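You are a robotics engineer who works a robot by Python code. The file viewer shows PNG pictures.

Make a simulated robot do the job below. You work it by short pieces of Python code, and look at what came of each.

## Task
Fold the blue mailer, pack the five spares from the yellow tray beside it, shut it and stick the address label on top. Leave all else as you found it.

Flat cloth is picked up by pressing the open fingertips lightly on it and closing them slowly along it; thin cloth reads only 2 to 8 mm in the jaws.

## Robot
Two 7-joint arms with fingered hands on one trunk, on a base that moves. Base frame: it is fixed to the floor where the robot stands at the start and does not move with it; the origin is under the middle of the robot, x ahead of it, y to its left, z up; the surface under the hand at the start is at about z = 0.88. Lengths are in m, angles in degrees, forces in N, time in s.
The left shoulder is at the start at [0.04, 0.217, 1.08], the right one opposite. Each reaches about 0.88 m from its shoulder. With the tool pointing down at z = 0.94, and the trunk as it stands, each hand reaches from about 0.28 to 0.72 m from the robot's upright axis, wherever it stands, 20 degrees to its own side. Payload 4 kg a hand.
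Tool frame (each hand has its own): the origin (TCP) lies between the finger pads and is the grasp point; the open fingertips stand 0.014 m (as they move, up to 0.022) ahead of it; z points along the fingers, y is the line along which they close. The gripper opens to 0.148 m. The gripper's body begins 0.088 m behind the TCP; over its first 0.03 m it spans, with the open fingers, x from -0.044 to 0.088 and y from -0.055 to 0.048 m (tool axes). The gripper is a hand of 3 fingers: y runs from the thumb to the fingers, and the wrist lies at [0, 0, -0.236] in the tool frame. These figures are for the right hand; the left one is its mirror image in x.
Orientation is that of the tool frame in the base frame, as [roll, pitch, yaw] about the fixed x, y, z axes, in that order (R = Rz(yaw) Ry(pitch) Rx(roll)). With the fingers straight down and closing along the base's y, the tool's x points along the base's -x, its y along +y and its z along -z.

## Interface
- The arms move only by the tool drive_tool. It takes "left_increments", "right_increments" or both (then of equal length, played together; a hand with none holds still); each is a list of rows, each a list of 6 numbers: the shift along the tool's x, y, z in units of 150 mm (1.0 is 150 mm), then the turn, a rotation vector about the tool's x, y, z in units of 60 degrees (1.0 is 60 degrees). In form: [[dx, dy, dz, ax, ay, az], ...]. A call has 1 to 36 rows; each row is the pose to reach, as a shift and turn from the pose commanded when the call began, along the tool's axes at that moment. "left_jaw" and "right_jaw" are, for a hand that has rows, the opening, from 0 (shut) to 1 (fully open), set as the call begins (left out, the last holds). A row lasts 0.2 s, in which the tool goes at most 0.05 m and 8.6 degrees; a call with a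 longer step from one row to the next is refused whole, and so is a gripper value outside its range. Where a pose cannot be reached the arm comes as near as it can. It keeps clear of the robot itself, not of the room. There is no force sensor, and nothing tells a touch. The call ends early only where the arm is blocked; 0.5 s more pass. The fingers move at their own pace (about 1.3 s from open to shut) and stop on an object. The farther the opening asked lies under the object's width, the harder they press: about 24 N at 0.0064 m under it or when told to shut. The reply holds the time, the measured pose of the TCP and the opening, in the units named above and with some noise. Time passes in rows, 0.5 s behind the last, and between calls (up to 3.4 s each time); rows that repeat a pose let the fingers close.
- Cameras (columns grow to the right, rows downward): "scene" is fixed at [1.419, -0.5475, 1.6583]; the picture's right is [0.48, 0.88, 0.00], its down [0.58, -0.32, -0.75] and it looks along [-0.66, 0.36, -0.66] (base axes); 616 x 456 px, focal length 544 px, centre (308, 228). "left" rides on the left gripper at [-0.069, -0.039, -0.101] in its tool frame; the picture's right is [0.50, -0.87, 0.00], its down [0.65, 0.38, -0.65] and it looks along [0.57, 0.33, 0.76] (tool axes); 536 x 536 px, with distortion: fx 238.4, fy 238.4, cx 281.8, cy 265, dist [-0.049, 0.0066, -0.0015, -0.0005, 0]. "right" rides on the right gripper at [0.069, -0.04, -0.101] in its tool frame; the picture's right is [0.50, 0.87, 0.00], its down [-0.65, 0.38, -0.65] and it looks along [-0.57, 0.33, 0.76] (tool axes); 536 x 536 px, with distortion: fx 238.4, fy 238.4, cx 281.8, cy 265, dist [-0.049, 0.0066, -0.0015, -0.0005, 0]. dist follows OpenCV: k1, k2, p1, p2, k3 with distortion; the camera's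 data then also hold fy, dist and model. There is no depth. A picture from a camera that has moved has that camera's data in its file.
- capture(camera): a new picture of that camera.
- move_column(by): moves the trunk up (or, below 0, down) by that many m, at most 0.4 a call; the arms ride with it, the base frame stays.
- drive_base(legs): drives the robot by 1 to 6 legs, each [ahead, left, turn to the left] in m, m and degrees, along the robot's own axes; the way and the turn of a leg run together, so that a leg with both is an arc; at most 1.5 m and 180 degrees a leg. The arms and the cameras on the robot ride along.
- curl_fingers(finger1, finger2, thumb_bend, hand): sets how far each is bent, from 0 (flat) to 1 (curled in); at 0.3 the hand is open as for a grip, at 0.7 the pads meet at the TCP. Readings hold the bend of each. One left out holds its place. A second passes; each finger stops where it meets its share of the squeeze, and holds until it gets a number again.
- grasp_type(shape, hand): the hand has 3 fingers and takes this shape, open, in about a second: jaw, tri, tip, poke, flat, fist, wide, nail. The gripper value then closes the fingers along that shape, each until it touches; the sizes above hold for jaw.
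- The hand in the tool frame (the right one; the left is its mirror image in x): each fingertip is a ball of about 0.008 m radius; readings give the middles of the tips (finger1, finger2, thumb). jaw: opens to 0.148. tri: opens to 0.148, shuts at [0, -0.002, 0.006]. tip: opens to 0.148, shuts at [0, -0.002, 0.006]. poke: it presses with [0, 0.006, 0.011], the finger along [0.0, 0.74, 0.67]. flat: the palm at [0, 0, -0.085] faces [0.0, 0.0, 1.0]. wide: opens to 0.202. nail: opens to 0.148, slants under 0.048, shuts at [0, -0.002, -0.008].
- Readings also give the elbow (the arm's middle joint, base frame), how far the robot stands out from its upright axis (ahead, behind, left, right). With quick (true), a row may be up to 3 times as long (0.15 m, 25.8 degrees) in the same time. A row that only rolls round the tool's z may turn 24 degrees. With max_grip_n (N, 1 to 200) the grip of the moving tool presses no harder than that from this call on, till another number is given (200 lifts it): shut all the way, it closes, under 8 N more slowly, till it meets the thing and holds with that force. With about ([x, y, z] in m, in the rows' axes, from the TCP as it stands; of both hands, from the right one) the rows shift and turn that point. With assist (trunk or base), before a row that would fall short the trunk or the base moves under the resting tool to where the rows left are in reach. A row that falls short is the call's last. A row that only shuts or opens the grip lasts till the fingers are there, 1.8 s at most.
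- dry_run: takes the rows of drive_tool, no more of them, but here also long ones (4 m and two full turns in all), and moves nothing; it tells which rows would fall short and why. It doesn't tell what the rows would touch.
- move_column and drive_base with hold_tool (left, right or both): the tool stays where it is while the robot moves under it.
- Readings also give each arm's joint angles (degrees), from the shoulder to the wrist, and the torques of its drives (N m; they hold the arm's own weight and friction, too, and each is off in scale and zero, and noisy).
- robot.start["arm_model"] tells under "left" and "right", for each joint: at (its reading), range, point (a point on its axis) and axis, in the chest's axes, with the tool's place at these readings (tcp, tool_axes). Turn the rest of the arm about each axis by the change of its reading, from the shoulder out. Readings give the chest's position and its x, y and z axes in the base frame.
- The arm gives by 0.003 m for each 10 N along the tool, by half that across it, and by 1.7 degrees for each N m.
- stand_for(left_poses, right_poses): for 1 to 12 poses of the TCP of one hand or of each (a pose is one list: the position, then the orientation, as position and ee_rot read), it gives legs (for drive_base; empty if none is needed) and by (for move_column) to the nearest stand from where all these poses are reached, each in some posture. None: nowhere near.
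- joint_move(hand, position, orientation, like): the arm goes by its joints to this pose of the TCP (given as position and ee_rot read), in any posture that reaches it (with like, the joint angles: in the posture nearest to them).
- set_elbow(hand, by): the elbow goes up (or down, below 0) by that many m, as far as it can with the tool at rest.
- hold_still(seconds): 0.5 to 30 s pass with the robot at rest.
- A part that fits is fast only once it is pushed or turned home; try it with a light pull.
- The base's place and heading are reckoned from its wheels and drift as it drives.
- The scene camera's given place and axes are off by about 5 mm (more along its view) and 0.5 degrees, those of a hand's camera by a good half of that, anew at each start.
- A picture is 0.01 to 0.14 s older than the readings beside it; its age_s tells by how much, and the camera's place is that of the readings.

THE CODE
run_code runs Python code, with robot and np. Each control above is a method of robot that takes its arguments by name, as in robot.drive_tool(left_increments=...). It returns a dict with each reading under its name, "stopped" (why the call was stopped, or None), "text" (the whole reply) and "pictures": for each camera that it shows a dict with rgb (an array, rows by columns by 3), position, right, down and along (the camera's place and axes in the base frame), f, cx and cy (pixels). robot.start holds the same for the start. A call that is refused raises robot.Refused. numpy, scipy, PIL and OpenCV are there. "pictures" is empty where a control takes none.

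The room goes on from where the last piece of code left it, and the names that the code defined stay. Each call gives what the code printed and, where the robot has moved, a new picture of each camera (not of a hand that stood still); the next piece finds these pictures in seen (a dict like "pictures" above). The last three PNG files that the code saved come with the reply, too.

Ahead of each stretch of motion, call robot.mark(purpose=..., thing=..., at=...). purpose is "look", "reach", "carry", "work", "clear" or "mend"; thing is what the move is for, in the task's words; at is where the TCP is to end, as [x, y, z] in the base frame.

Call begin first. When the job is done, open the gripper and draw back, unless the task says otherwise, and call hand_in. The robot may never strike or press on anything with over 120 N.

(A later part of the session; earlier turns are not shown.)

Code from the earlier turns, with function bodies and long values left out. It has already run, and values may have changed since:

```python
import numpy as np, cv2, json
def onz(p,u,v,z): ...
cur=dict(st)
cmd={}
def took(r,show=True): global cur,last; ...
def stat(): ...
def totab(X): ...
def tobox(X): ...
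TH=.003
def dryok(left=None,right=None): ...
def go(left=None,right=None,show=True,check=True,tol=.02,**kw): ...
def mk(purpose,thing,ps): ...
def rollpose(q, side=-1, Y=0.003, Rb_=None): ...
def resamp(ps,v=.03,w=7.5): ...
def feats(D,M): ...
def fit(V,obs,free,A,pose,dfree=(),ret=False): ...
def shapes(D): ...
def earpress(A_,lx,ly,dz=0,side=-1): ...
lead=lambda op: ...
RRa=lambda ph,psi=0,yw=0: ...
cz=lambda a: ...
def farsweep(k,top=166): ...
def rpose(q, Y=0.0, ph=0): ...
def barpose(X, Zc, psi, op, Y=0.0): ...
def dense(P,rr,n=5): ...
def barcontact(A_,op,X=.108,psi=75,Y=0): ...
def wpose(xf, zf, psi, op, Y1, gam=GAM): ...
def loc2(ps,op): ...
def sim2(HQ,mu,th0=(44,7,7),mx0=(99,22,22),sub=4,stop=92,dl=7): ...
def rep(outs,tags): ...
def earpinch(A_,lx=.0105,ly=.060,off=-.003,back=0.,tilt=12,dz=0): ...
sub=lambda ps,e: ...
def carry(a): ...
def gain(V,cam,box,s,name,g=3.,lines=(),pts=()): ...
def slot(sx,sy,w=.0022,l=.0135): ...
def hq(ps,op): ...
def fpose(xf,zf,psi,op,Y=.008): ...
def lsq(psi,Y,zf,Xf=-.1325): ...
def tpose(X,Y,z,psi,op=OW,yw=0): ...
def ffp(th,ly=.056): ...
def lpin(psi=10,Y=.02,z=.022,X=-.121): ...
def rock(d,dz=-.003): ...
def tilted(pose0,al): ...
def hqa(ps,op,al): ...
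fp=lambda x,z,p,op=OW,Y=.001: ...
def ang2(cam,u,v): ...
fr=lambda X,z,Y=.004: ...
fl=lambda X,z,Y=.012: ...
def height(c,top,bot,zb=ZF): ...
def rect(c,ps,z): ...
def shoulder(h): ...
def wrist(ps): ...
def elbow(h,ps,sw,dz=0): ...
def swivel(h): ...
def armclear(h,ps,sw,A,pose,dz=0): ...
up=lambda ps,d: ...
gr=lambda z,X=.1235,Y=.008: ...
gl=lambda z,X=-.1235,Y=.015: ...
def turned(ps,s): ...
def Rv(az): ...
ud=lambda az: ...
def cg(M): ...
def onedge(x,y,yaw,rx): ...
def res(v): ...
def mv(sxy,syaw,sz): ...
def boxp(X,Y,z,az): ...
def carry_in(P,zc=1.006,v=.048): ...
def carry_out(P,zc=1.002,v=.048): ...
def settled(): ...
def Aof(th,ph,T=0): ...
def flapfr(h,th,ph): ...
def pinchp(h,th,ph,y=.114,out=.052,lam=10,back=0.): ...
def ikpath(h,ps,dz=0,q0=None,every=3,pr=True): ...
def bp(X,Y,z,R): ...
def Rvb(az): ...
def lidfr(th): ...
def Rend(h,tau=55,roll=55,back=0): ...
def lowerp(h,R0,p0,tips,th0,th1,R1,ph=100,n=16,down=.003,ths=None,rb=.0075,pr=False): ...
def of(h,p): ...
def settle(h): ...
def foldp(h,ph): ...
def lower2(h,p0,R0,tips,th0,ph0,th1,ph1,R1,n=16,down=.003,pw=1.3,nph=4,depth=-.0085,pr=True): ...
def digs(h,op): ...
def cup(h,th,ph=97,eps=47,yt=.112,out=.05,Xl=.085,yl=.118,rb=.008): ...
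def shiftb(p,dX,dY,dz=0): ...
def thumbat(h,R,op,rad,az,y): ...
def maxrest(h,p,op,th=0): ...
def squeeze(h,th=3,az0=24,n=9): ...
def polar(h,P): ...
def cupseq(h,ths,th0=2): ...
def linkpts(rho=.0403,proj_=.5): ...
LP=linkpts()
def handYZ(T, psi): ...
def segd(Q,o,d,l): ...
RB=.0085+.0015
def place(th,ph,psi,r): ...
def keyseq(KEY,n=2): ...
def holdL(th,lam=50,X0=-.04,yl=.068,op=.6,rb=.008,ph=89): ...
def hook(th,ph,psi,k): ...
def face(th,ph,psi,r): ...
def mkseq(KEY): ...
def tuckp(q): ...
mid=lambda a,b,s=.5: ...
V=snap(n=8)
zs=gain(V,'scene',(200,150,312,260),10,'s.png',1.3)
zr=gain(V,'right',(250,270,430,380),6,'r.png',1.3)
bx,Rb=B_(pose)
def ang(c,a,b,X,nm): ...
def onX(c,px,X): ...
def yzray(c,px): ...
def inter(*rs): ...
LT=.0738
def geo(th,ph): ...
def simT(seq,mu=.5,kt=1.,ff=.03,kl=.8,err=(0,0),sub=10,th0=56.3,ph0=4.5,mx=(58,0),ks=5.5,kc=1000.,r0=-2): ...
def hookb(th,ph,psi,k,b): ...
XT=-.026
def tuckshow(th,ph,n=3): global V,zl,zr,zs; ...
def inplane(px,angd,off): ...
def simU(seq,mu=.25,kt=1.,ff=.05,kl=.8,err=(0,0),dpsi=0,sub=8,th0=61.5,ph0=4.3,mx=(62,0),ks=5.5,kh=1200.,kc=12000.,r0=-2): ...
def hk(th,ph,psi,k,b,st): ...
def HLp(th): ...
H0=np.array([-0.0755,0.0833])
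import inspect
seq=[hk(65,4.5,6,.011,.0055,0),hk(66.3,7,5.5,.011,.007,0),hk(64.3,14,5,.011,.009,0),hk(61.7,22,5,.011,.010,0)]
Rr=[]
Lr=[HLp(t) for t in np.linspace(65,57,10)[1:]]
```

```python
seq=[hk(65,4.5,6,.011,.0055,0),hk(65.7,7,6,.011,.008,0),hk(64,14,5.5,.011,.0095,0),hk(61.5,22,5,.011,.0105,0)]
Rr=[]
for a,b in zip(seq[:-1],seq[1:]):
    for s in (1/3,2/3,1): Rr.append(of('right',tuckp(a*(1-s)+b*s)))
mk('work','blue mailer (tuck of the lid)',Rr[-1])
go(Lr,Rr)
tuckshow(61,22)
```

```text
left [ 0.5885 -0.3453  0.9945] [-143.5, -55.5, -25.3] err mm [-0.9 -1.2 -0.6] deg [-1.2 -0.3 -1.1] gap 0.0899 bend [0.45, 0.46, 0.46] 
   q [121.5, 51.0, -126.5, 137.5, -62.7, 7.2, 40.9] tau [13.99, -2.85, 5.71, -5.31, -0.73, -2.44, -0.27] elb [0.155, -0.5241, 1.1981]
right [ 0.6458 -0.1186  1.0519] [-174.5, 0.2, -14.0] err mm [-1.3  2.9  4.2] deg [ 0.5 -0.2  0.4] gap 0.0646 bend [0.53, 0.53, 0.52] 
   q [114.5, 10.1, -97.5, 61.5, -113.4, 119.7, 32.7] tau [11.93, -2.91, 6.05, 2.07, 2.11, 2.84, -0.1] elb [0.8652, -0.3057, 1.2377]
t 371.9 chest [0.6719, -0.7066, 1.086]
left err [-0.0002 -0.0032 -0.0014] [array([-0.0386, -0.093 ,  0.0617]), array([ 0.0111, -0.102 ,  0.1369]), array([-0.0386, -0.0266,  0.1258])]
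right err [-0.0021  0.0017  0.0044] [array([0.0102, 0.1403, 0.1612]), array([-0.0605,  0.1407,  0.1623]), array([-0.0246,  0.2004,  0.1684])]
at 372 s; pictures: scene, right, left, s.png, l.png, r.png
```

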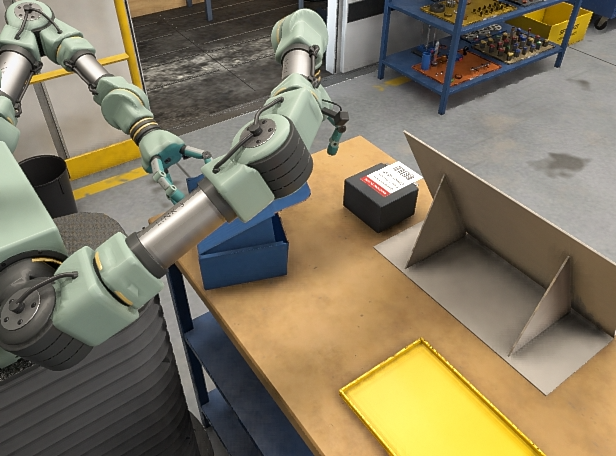

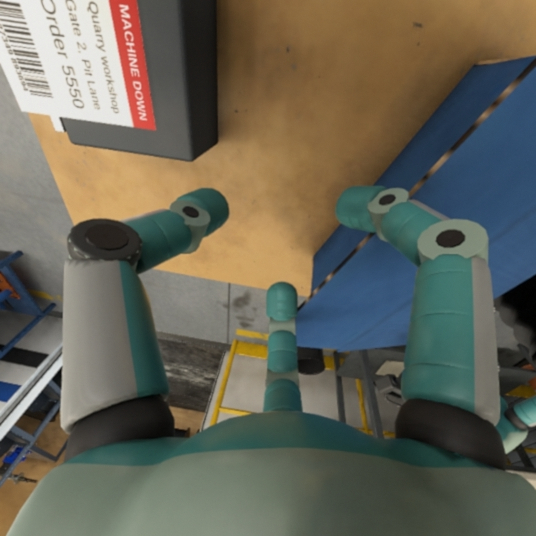

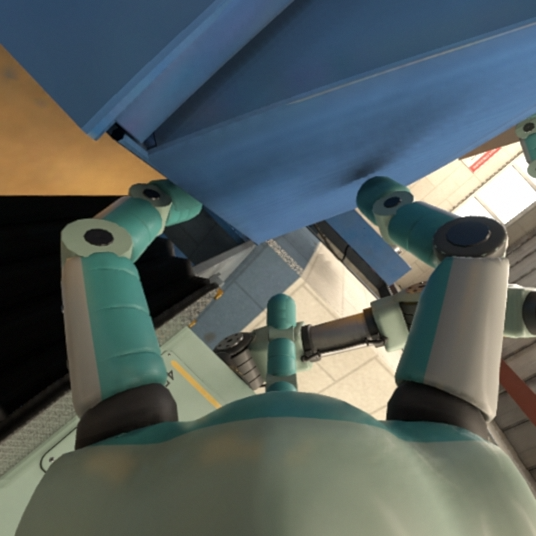

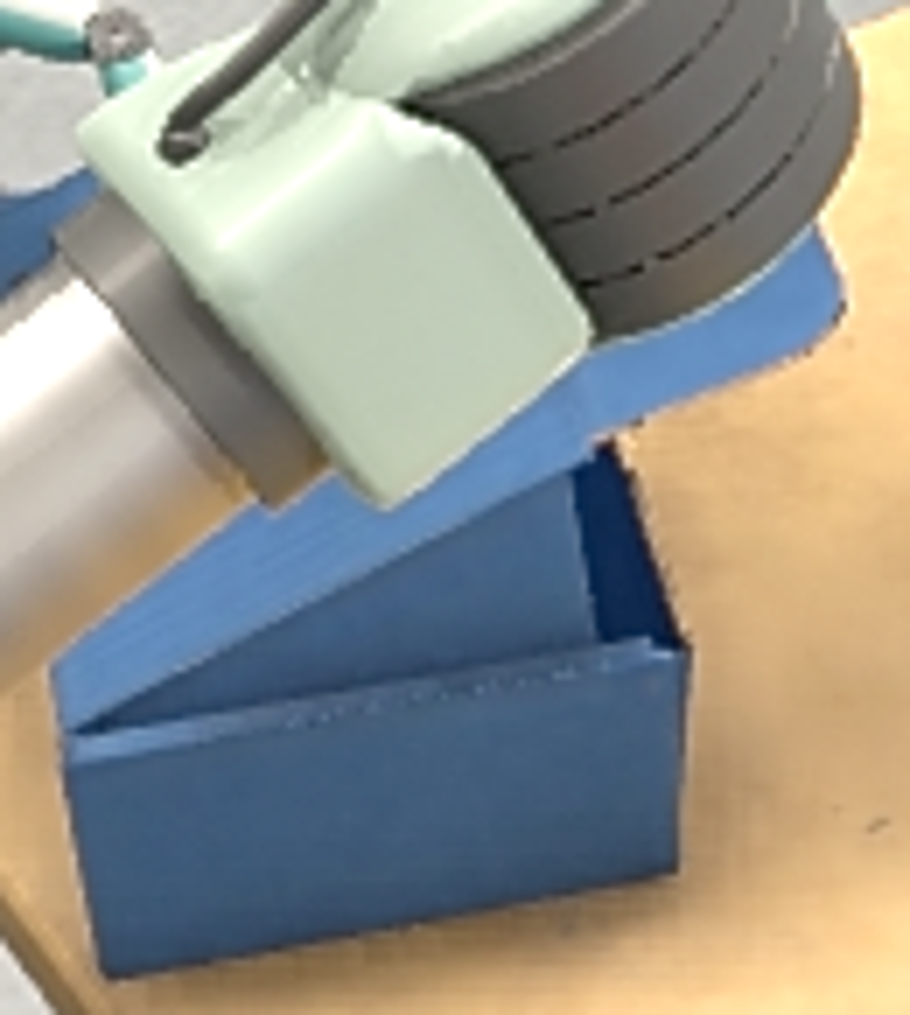

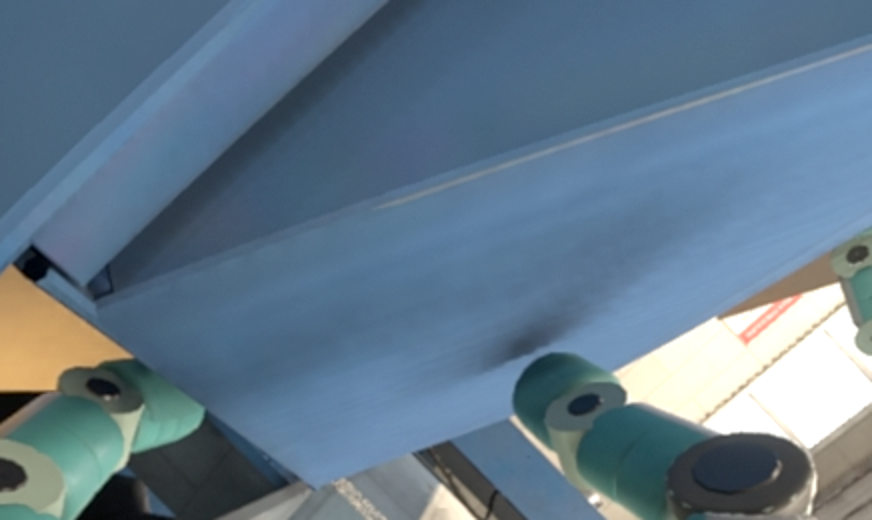

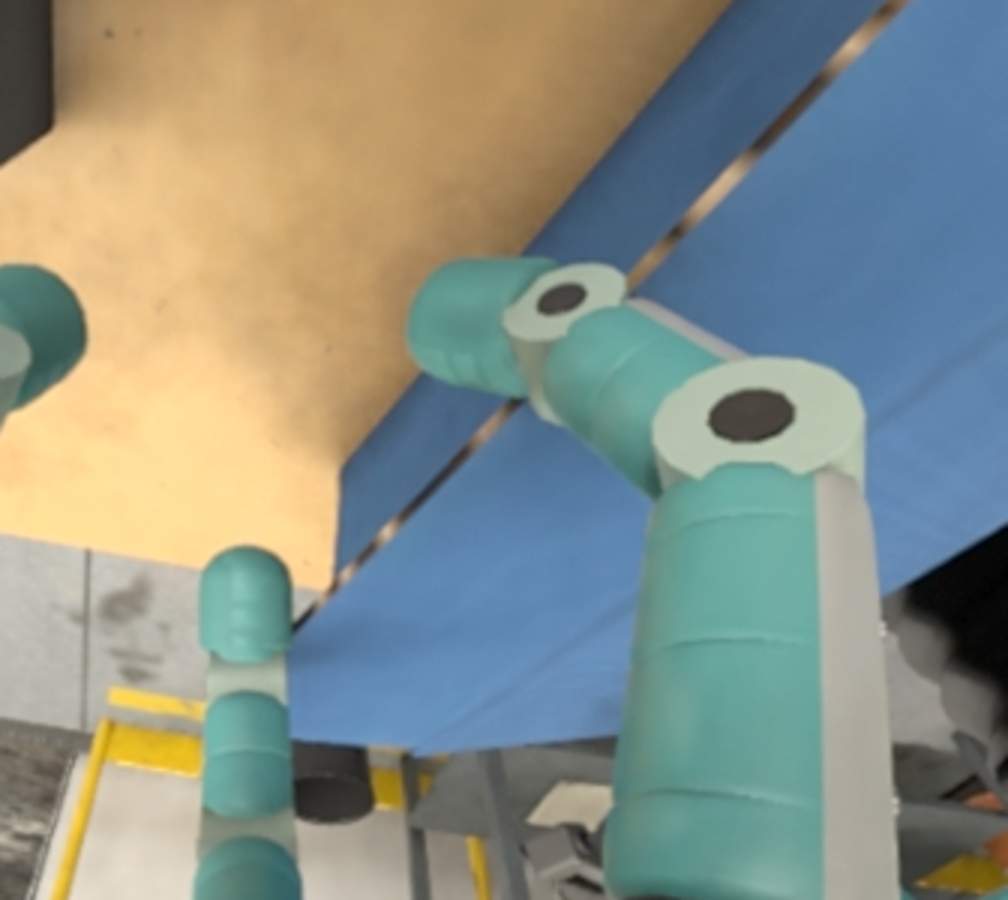

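```python
ang(V['scene'],zs(78,732),zs(588,460),.1116,'lid')
ang(V['scene'],zs(612,432),zs(800,357),.108,'tuck')
print(inter(yzray(V['right'],zr(650,262)),yzray(V['scene'],zs(843,305))))
print([onX(V['scene'],zs(*p),.1265).round(4) for p in [(108,978),(678,872),(690,652),(68,765)]])
```

```text
lid [-0.0848  0.0808] [0.052  0.1431] angle 65.5
tuck [0.0592 0.1479] [0.1087 0.1622] angle 73.9
(array([0.1239, 0.1651]), array([-0.,  0.]))
[array([-0.0883,  0.0032]), array([0.069 , 0.0016]), array([0.0739, 0.0843]), array([-0.0887,  0.0843])]
at 372 s; pictures: none, as the robot has not moved
```

```python
seq=[hk(61.5,22,5,.011,.0105,0),hk(59,30,4.5,.011,.0135,0)]
Rr=[of('right',tuckp(seq[0]*(1-s)+seq[1]*s)) for s in np.linspace(0,1,6)[1:]]
Lr=[shiftb(HLp(t),0,.0015*s,0) for t,s in zip(np.linspace(57,51,6)[1:],np.linspace(0,1,6)[1:])]
mk('work','blue mailer (tuck of the lid)',Rr[-1])
go(Lr,Rr,max_grip_n=30)
tuckshow(61,22)
```

```text
left [ 0.5871 -0.3519  0.9931] [-137.9, -54.6, -29.7] err mm [-1.8 -5.7 -3.6] deg [-1.5 -0.8 -1.8] gap 0.0902 bend [0.45, 0.46, 0.46] 
   q [125.4, 50.0, -133.0, 139.8, -63.4, -0.4, 42.0] tau [14.43, -3.11, 6.75, -8.12, -0.93, -3.59, -0.65] elb [0.1575, -0.5307, 1.217]
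right [ 0.6429 -0.1217  1.0492] [-175.1, 0.2, -13.8] err mm [-2.9  5.2  4. ] deg [ 0.4 -0.2  0.2] gap 0.0654 bend [0.53, 0.53, 0.52] 
   q [114.4, 10.3, -97.3, 62.1, -113.1, 119.8, 33.0] tau [11.06, -4.53, 6.11, 2.6, 2.87, 4.11, -0.1] elb [0.8704, -0.303, 1.2331]
t 373.5 chest [0.671, -0.7078, 1.0859]
left err [-0.0007 -0.0058 -0.0017] [array([-0.0391, -0.095 ,  0.0621]), array([ 0.0108, -0.1081,  0.1366]), array([-0.0392, -0.0324,  0.13  ])]
right err [-0.0024  0.0038  0.005 ] [array([0.0099, 0.1369, 0.1596]), array([-0.0608,  0.1371,  0.1606]), array([-0.025 ,  0.197 ,  0.1661])]
at 374 s; pictures: scene, right, left, s.png, l.png, r.png
```

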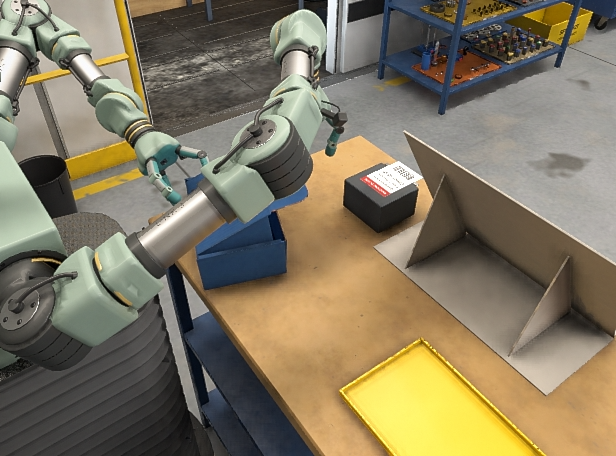

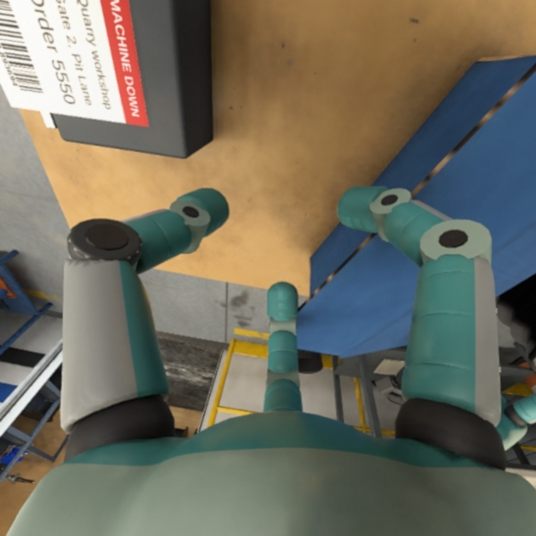

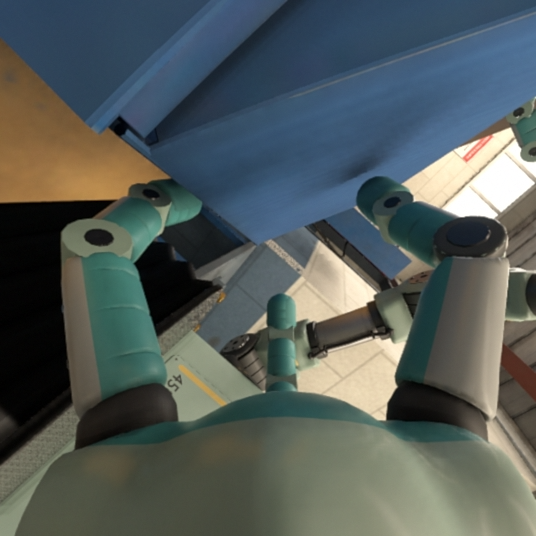

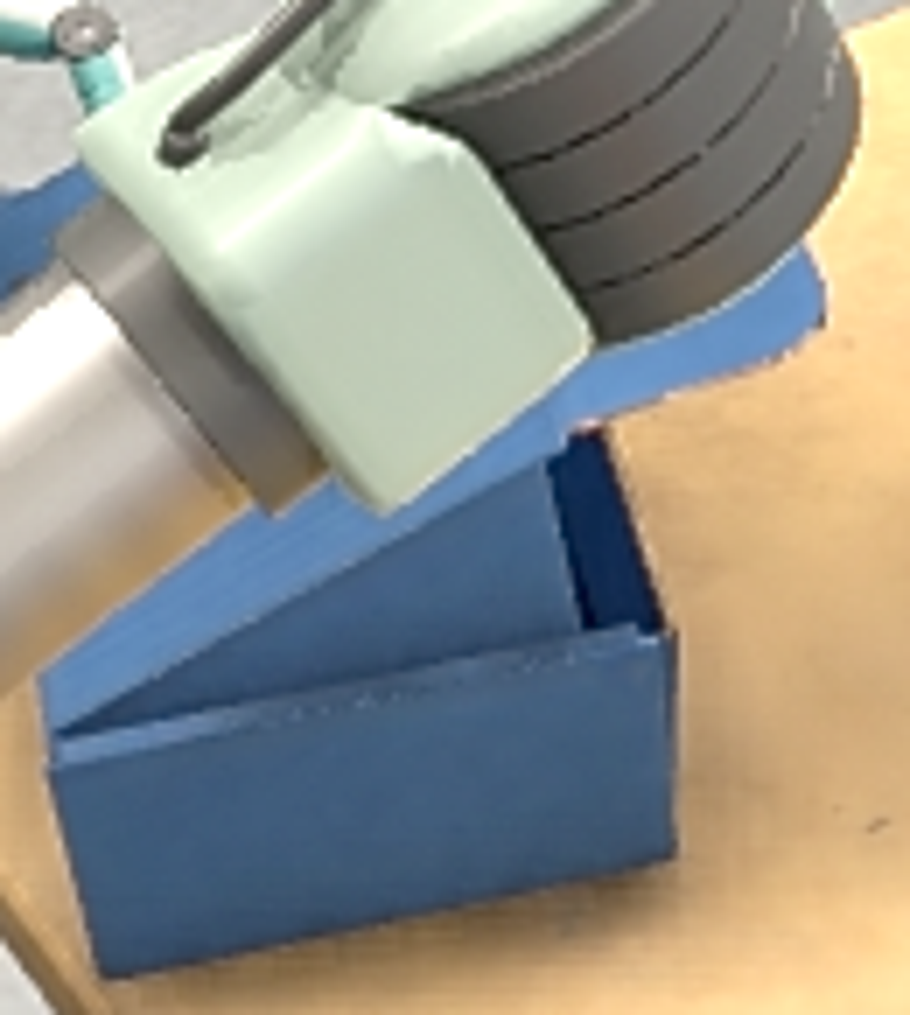

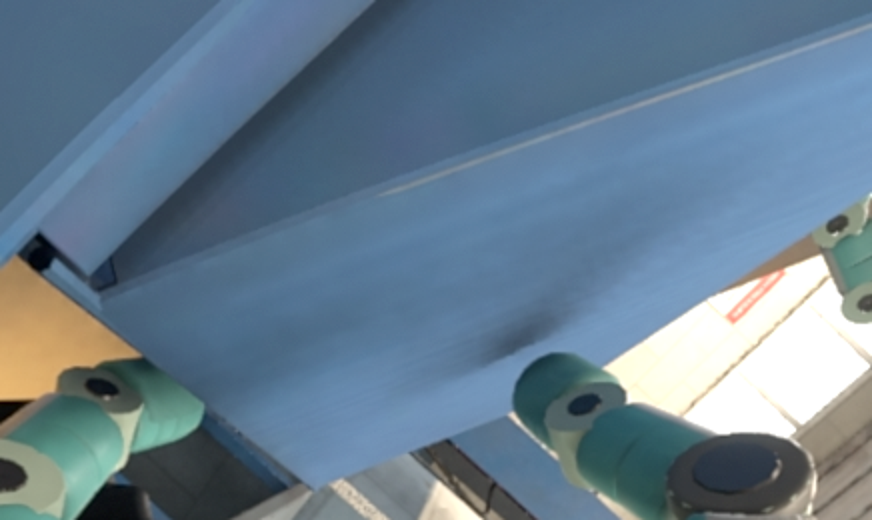

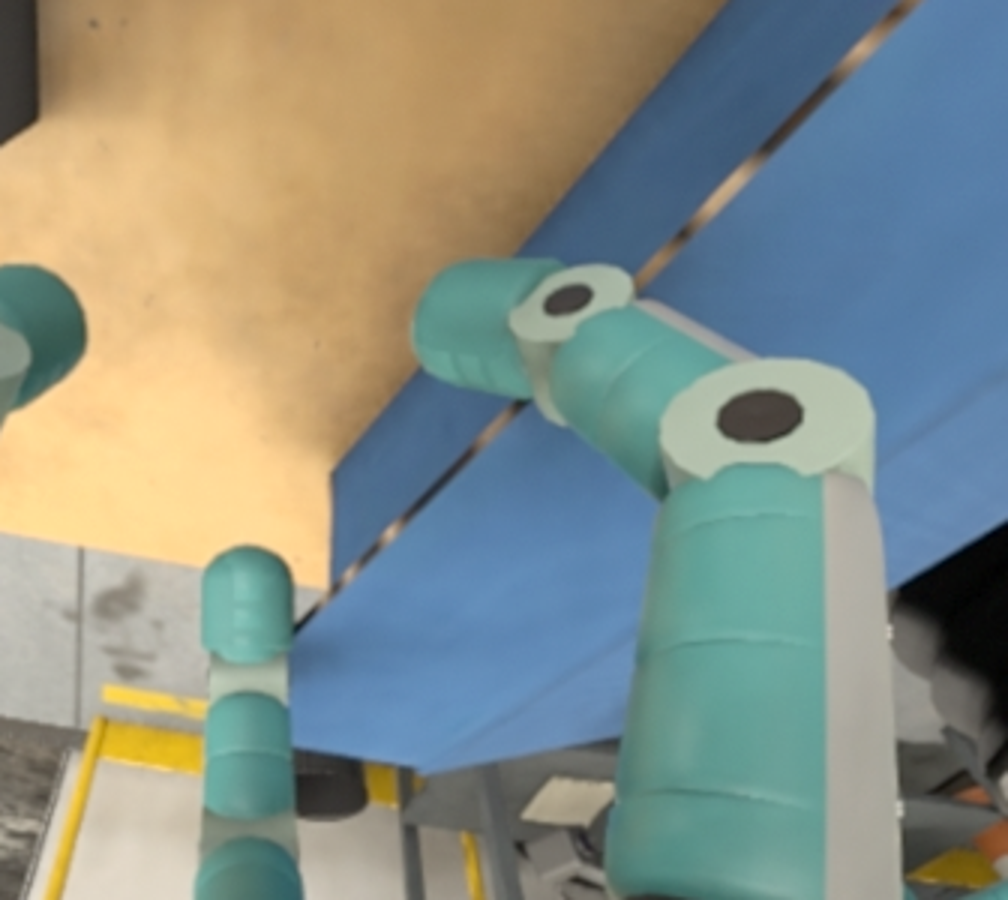

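```python
ang(V['scene'],zs(60,735),zs(562,450),.1116,'lid')
ang(V['scene'],zs(590,423),zs(780,358),.108,'tuck')
ang(V['scene'],zs(103,980),zs(675,857),.1265,'bottom')
print(inter(yzray(V['right'],zr(655,268)),yzray(V['scene'],zs(825,312))))
print([onX(V['scene'],zs(*p),.1265).round(4) for p in [(103,980),(675,857),(677,635),(52,770)]])
print(totab(bx(-.1265,-.093,0)),totab(bx(.1265,-.093,0)))
```

```text
lid [-0.0894  0.0809] [0.0454 0.1479] angle 63.6
tuck [0.0536 0.1521] [0.1034 0.1629] angle 77.7
bottom [-0.0896  0.0028] [0.0683 0.0078] angle 88.2
(array([0.1193, 0.1632]), array([-0., -0.]))
[array([-0.0896,  0.0028]), array([0.0683, 0.0078]), array([0.0706, 0.0912]), array([-0.0928,  0.0835])]
[0.0255 0.088  0.8826] [ 0.2625 -0.0005  0.8826]
at 374 s; pictures: none, as the robot has not moved
```

```python
seq=[hk(59,30,4.5,.011,.0135,0),hk(62,30,1.5,.011,.0135,0),hk(63.3,35,-1,.011,.013,0)]
Rr=[]
for a,b in zip(seq[:-1],seq[1:]):
    for s in (1/4,2/4,3/4,1): Rr.append(of('right',tuckp(a*(1-s)+b*s)))
print(np.round(seq,4))
mk('work','blue mailer (tuck of the lid)',Rr[-1])
go(None,Rr)
tuckshow(61,22)
```

```text
[[ 0.1491  0.1626  4.5     0.    ]
 [ 0.1529  0.1507  1.5     0.    ]
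 [ 0.1542  0.139  -1.      0.    ]]
left [ 0.5882 -0.3442  0.9968] [-133.9, -53.9, -32.7] err mm [-0.7  2.   0.1] deg [ 0.  -0.  -0.1] gap 0.086 bend [0.49, 0.46, 0.46] 
   q [125.2, 49.6, -133.4, 139.2, -63.9, -2.5, 41.3] tau [11.76, -2.88, 4.96, -0.98, -0.26, -0.88, 0.0] elb [0.158, -0.5269, 1.2174]
right [ 0.6441 -0.1213  1.0224] [178.7, 0.3, -14.1] err mm [-3.   0.5  0.8] deg [-0.3 -0.3  0.5] gap 0.0657 bend [0.53, 0.52, 0.52] 
   q [111.1, 9.7, -97.7, 57.9, -110.4, 120.7, 29.6] tau [14.56, 0.35, 5.63, -0.47, 0.33, 0.39, -0.12] elb [0.8572, -0.2958, 1.2166]
t 375.8 chest [0.6716, -0.706, 1.0867]
left err [-0.0013  0.0016  0.0003] [array([-0.0453, -0.074 ,  0.0687]), array([ 0.0103, -0.1016,  0.1374]), array([-0.0401, -0.0258,  0.134 ])]
right err [-0.0033 -0.0018  0.0017] [array([0.0084, 0.1343, 0.1354]), array([-0.0589,  0.1307,  0.1358]), array([-0.0257,  0.1962,  0.1348])]
at 376 s; pictures: scene, right, left, s.png, l.png, r.png
```

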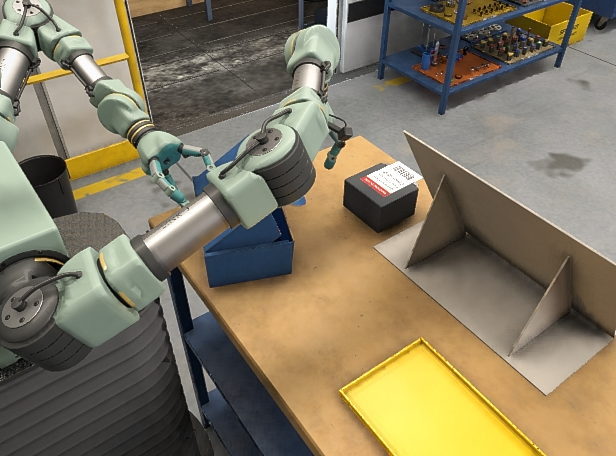

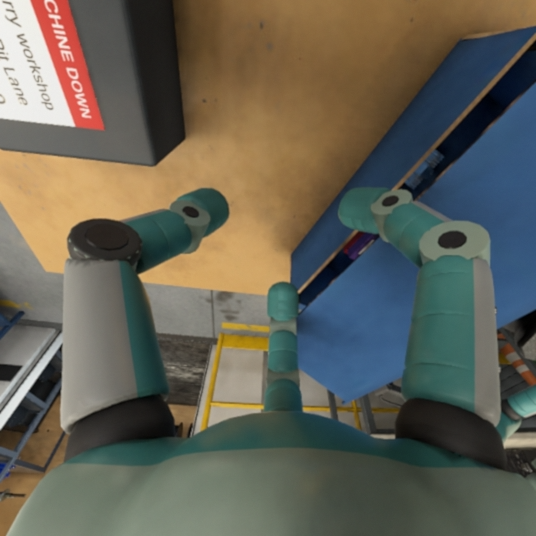

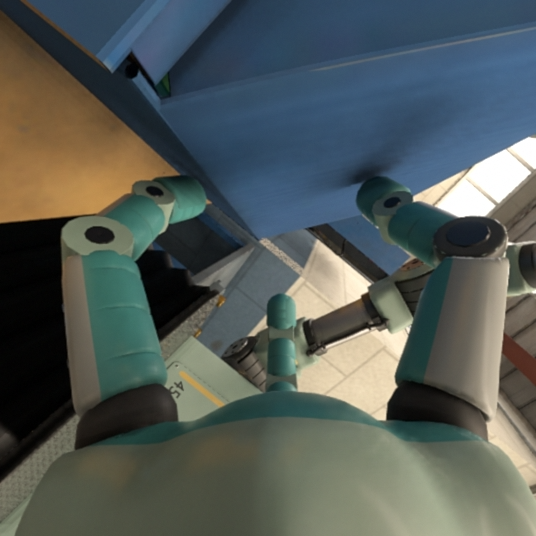

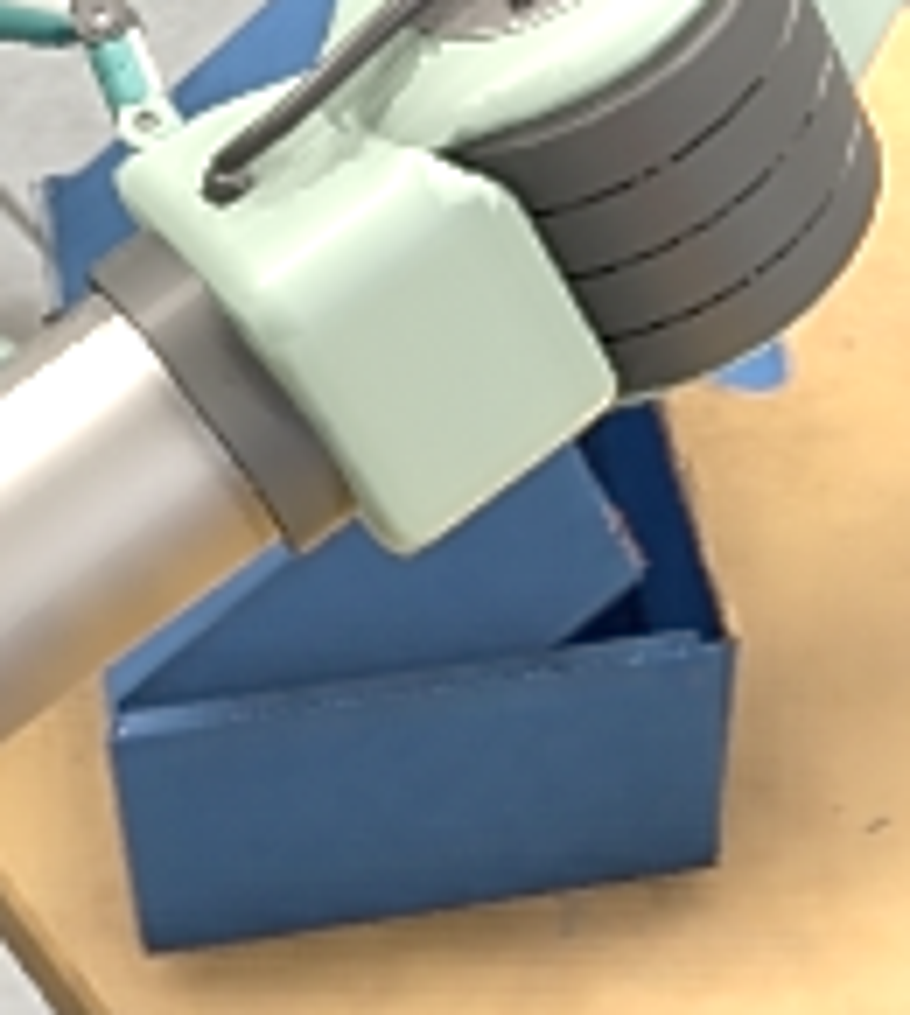

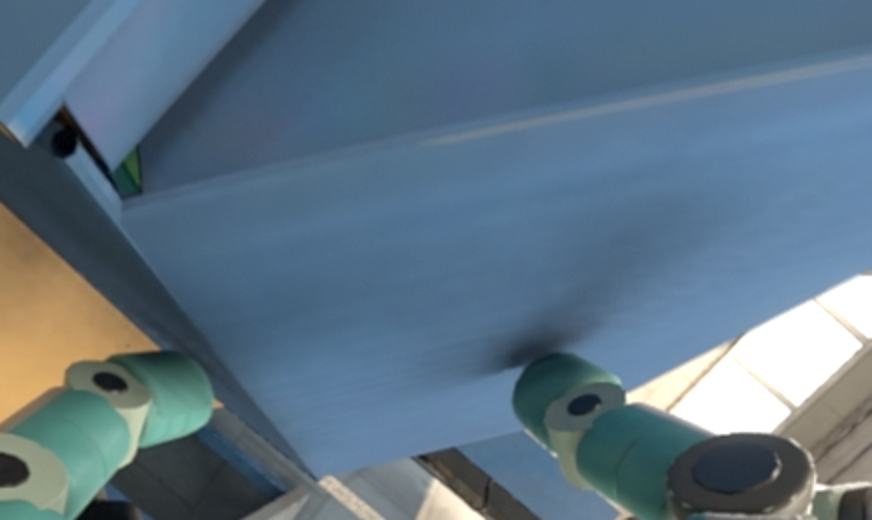

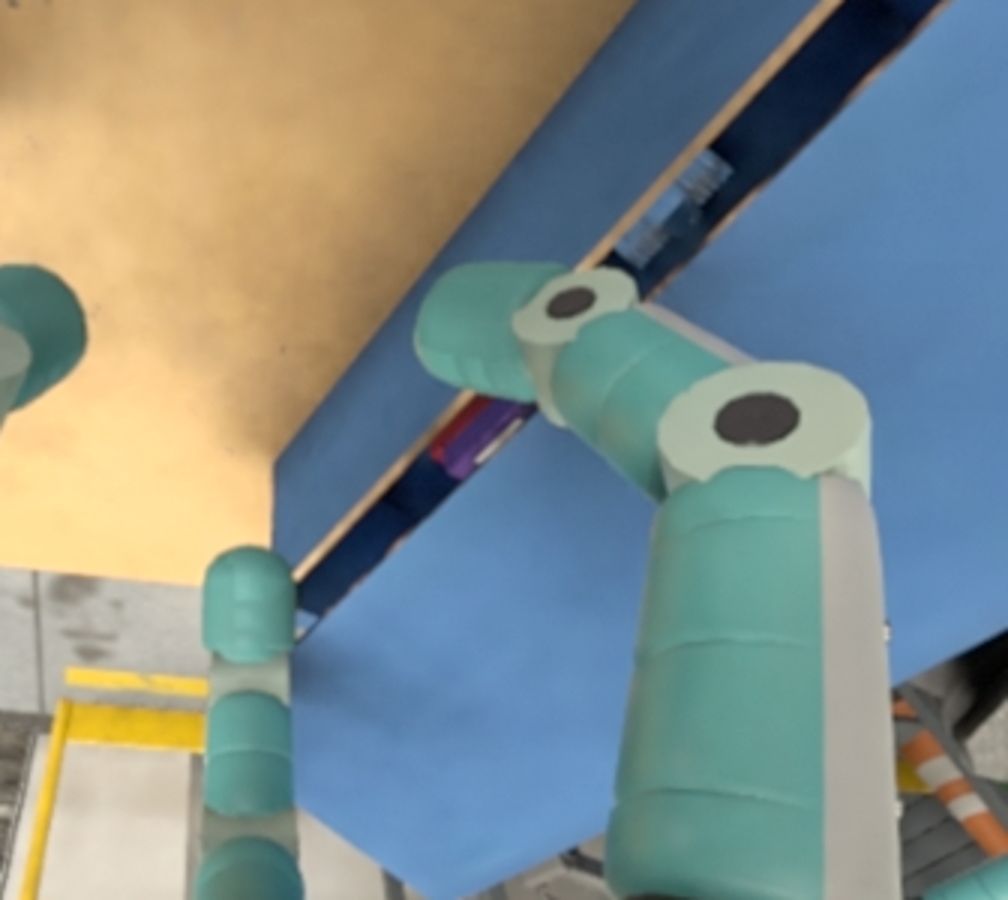

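```python
ang(V['scene'],zs(120,708),zs(355,520),.1116,'lid')
ang(V['scene'],zs(555,648),zs(645,572),.1116,'flap bottom')
ang(V['scene'],zs(148,953),zs(718,863),.1265,'bottom')
print(inter(yzray(V['right'],zr(700,250)),yzray(V['scene'],zs(785,378))))
print([onX(V['scene'],zs(*p),.1265).round(4) for p in [(148,953),(718,863),(737,640),(112,742)]])
print('Ftop',inter(yzray(V['right'],zr(600,250)),yzray(V['scene'],zs(737,640))), yzray(V['right'],zr(830,0)),yzray(V['right'],zr(300,570)))
print('Fbottom',[tobox(onz(V['right'],zr(*p),.880)).round(4) for p in [(273,467),(635,0)]],[tobox(onz(V['right'],p,.880)).round(4) for p in [(461,40),(291,255)]])
print('tuckedge',[yzray(V['right'],zr(*p)) for p in [(945,5),(700,250),(480,470),(300,635)]])
print(cur['left_fingertips'],cur['right_fingertips'])
gain(V,'scene',(140,60,400,320),4,'s2.png',1.2)
```

```text
lid [-0.0733  0.0866] [-0.0083  0.1364] angle 52.5
flap bottom [0.0408 0.0801] [0.0657 0.1015] angle 49.5
bottom [-0.0768  0.0099] [0.0804 0.0021] angle 92.9
(array([0.1112, 0.1353]), array([-0., -0.]))
[array([-0.0768,  0.0099]), array([0.0804, 0.0021]), array([0.0867, 0.0855]), array([-0.0769,  0.0895])]
Ftop (array([0.088 , 0.0802]), array([0., 0.])) (array([0.1947, 0.2398]), array([-0.559 , -0.8292])) (array([0.1947, 0.2398]), array([-0.5472, -0.837 ]))
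Traceback (most recent call last):
  File "code260", line 7, in <module>
    print('Fbottom',[tobox(onz(V['right'],zr(*p),.880)).round(4) for p in [(273,467),(635,0)]],[tobox(onz(V['right'],p,.880)).round(4) for p in [(461,40),(291,255)]])
                           ~~~^^^^^^^^^^^^^^^^^^^^^^^^
TypeError: onz() missing 1 required positional argument: 'z'
at 376 s; pictures: none, as the robot has not moved
```

```python
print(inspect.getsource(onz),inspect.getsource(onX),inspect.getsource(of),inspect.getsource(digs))
print('Fbottom',[tobox(onz(V['right'],*zr(*p),.880)).round(4) for p in [(273,467),(635,0)]],[tobox(onz(V['right'],*p,.880)).round(4) for p in [(461,40),(291,255)]])
print('tuckedge',[yzray(V['right'],zr(*p)) for p in [(945,5),(700,250),(480,470),(300,635)]])
print(cur['left_fingertips'],cur['right_fingertips'])
gain(V,'scene',(140,60,400,320),4,'s2.png',1.2)
gain(V,'left',(0,0,536,300),2,'l2.png',2.)
```

```text
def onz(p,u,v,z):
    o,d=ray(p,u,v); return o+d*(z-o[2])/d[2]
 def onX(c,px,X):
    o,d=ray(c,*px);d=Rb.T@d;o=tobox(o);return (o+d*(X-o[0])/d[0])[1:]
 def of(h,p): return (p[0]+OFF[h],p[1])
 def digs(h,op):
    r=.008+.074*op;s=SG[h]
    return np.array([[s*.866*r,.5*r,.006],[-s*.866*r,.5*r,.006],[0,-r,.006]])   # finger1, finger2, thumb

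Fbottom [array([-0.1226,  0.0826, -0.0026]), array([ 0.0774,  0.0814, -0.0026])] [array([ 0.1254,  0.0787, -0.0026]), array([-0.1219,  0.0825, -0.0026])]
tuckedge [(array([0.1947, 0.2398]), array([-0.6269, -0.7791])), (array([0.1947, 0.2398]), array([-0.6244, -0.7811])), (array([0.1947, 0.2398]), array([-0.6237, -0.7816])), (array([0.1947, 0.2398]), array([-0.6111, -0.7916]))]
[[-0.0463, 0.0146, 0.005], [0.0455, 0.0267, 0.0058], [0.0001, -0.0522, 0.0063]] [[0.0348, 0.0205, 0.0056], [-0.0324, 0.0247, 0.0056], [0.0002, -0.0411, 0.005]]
at 376 s; pictures: s2.png, l2.png
```

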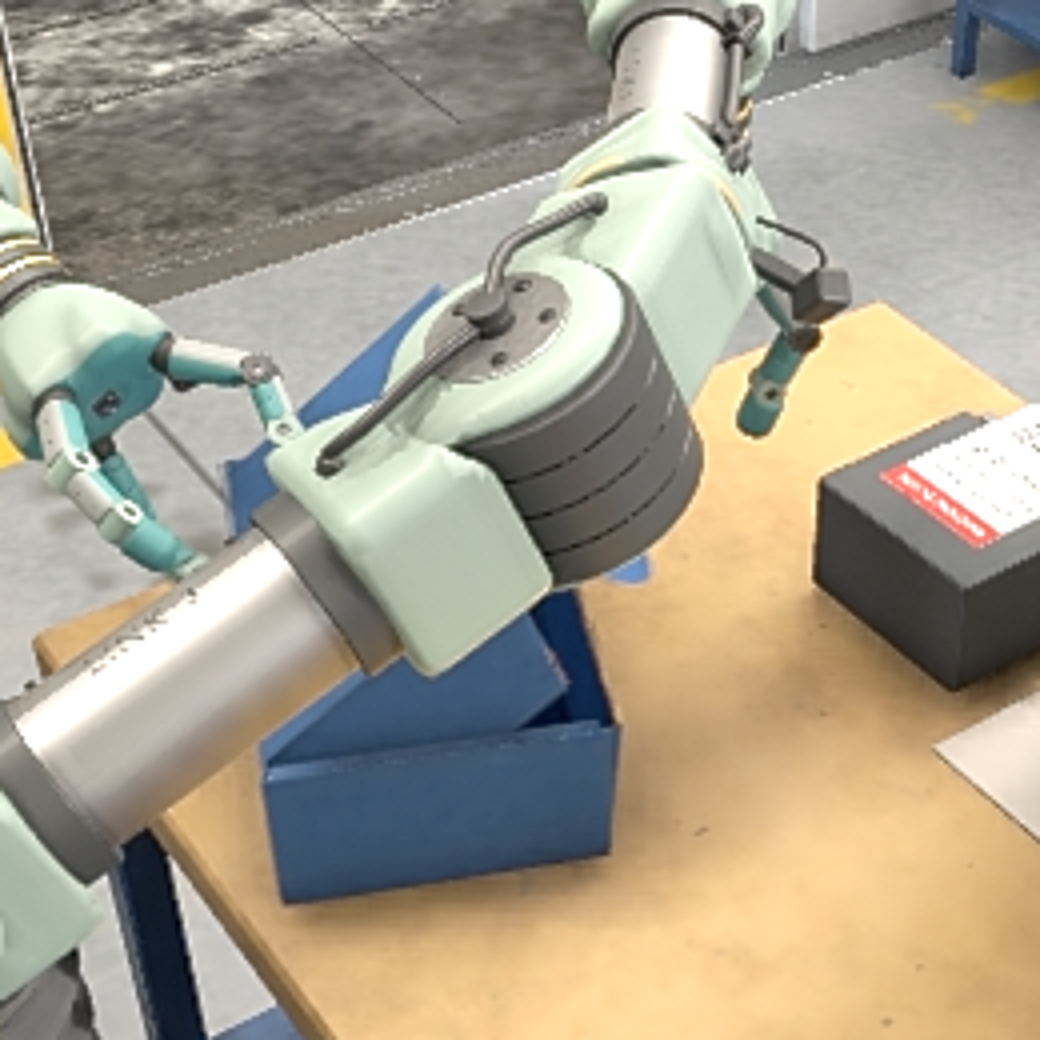

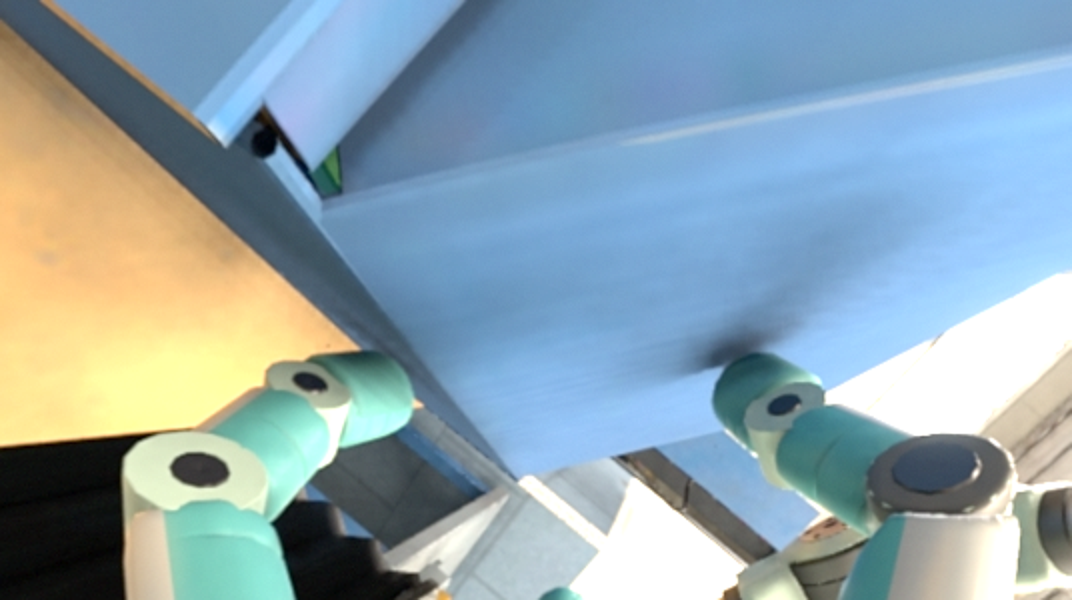

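```python
r=robot.capture(camera='left');print({k:v for k,v in r.items() if k!='pictures'})
tuckshow(50,60)
```

```text
{'stopped': None, 'text': 'taken', 'taken': ''}
left err [-0.0013  0.0016  0.0003] [array([-0.0453, -0.074 ,  0.0687]), array([ 0.0103, -0.1016,  0.1374]), array([-0.0401, -0.0258,  0.134 ])]
right err [-0.0033 -0.0018  0.0017] [array([0.0084, 0.1343, 0.1354]), array([-0.0589,  0.1307,  0.1358]), array([-0.0257,  0.1962,  0.1348])]
at 376 s; pictures: s.png, l.png, r.png
```

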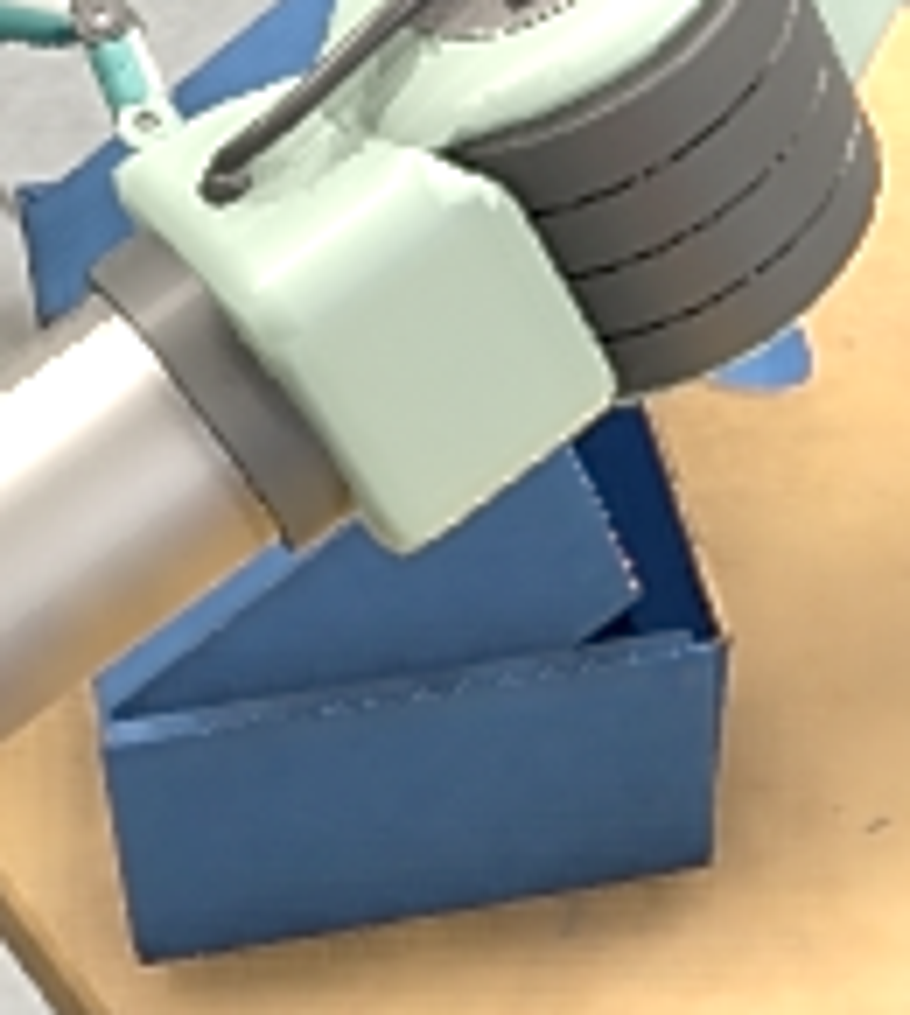

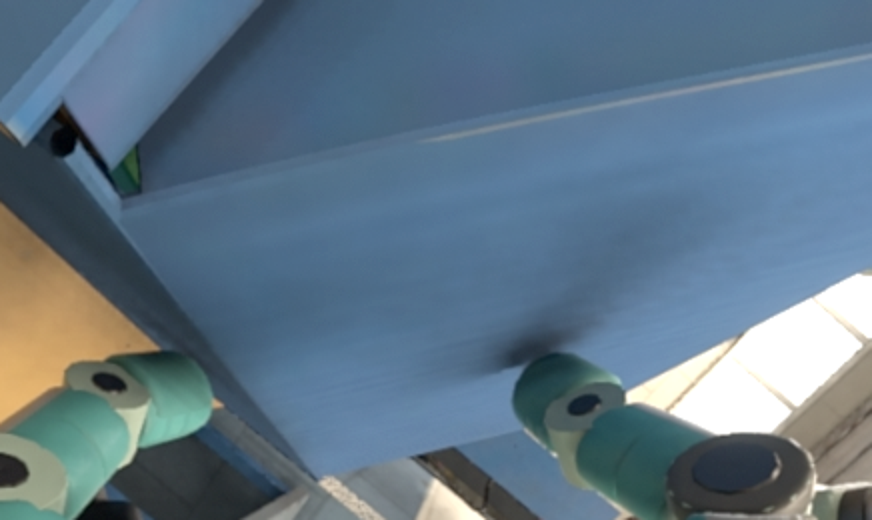

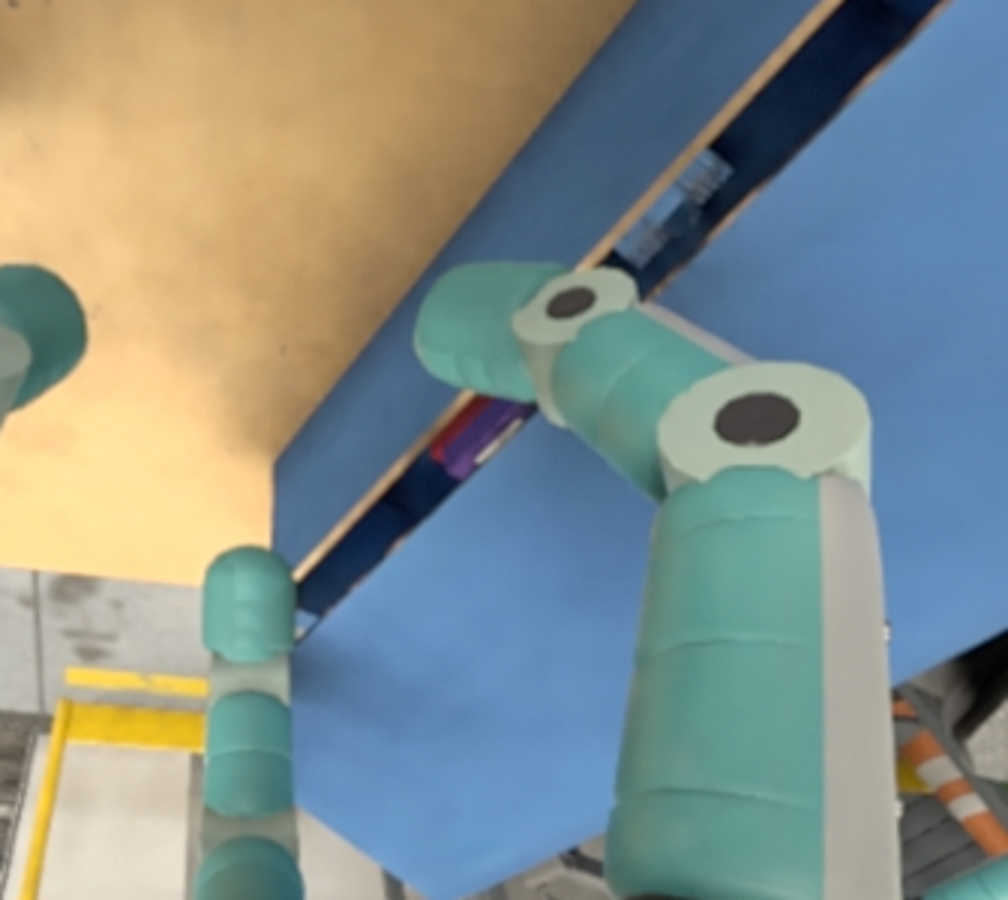

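```python
r=robot.hold_still(seconds=.5);took(r,False);stat();print(cur['left_fingertips'],cur['right_fingertips'])
tuckshow(50,60)
```

```text
left [ 0.5882 -0.3445  0.9967] [-133.9, -53.9, -33.1] err mm [-0.7  1.7  0. ] deg [-0.3  0.1  0.1] gap 0.0887 bend [0.46, 0.46, 0.46] 
   q [125.1, 49.7, -133.4, 139.2, -63.9, -2.5, 41.2] tau [12.6, -3.44, 4.88, -1.31, -0.12, -0.78, 0.0] elb [0.158, -0.5269, 1.2174]
right [ 0.6443 -0.1216  1.0227] [178.7, 0.1, -13.8] err mm [-2.8  0.2  1.1] deg [-0.3 -0.1  0.2] gap 0.0649 bend [0.53, 0.53, 0.52] 
   q [111.1, 9.6, -97.8, 57.9, -110.5, 120.7, 29.4] tau [14.45, 0.83, 5.59, -0.96, 0.25, 0.09, -0.04] elb [0.8608, -0.2998, 1.2161]
t 377.0 chest [0.6717, -0.7062, 1.0867]
[[-0.0448, 0.0262, 0.0055], [0.0455, 0.0267, 0.0058], [0.0001, -0.0522, 0.0063]] [[0.0348, 0.0205, 0.0056], [-0.035, 0.0191, 0.005], [0.0002, -0.0411, 0.005]]
left err [-0.0015  0.0007  0.0001] [array([-0.0406, -0.0847,  0.0646]), array([ 0.0099, -0.1028,  0.1372]), array([-0.0399, -0.0267,  0.1338])]
right err [-0.0027 -0.0019  0.0015] [array([0.009 , 0.1343, 0.1353]), array([-0.0608,  0.136 ,  0.1359]), array([-0.0254,  0.1961,  0.1345])]
at 377 s; pictures: scene, s.png, l.png, r.png
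```

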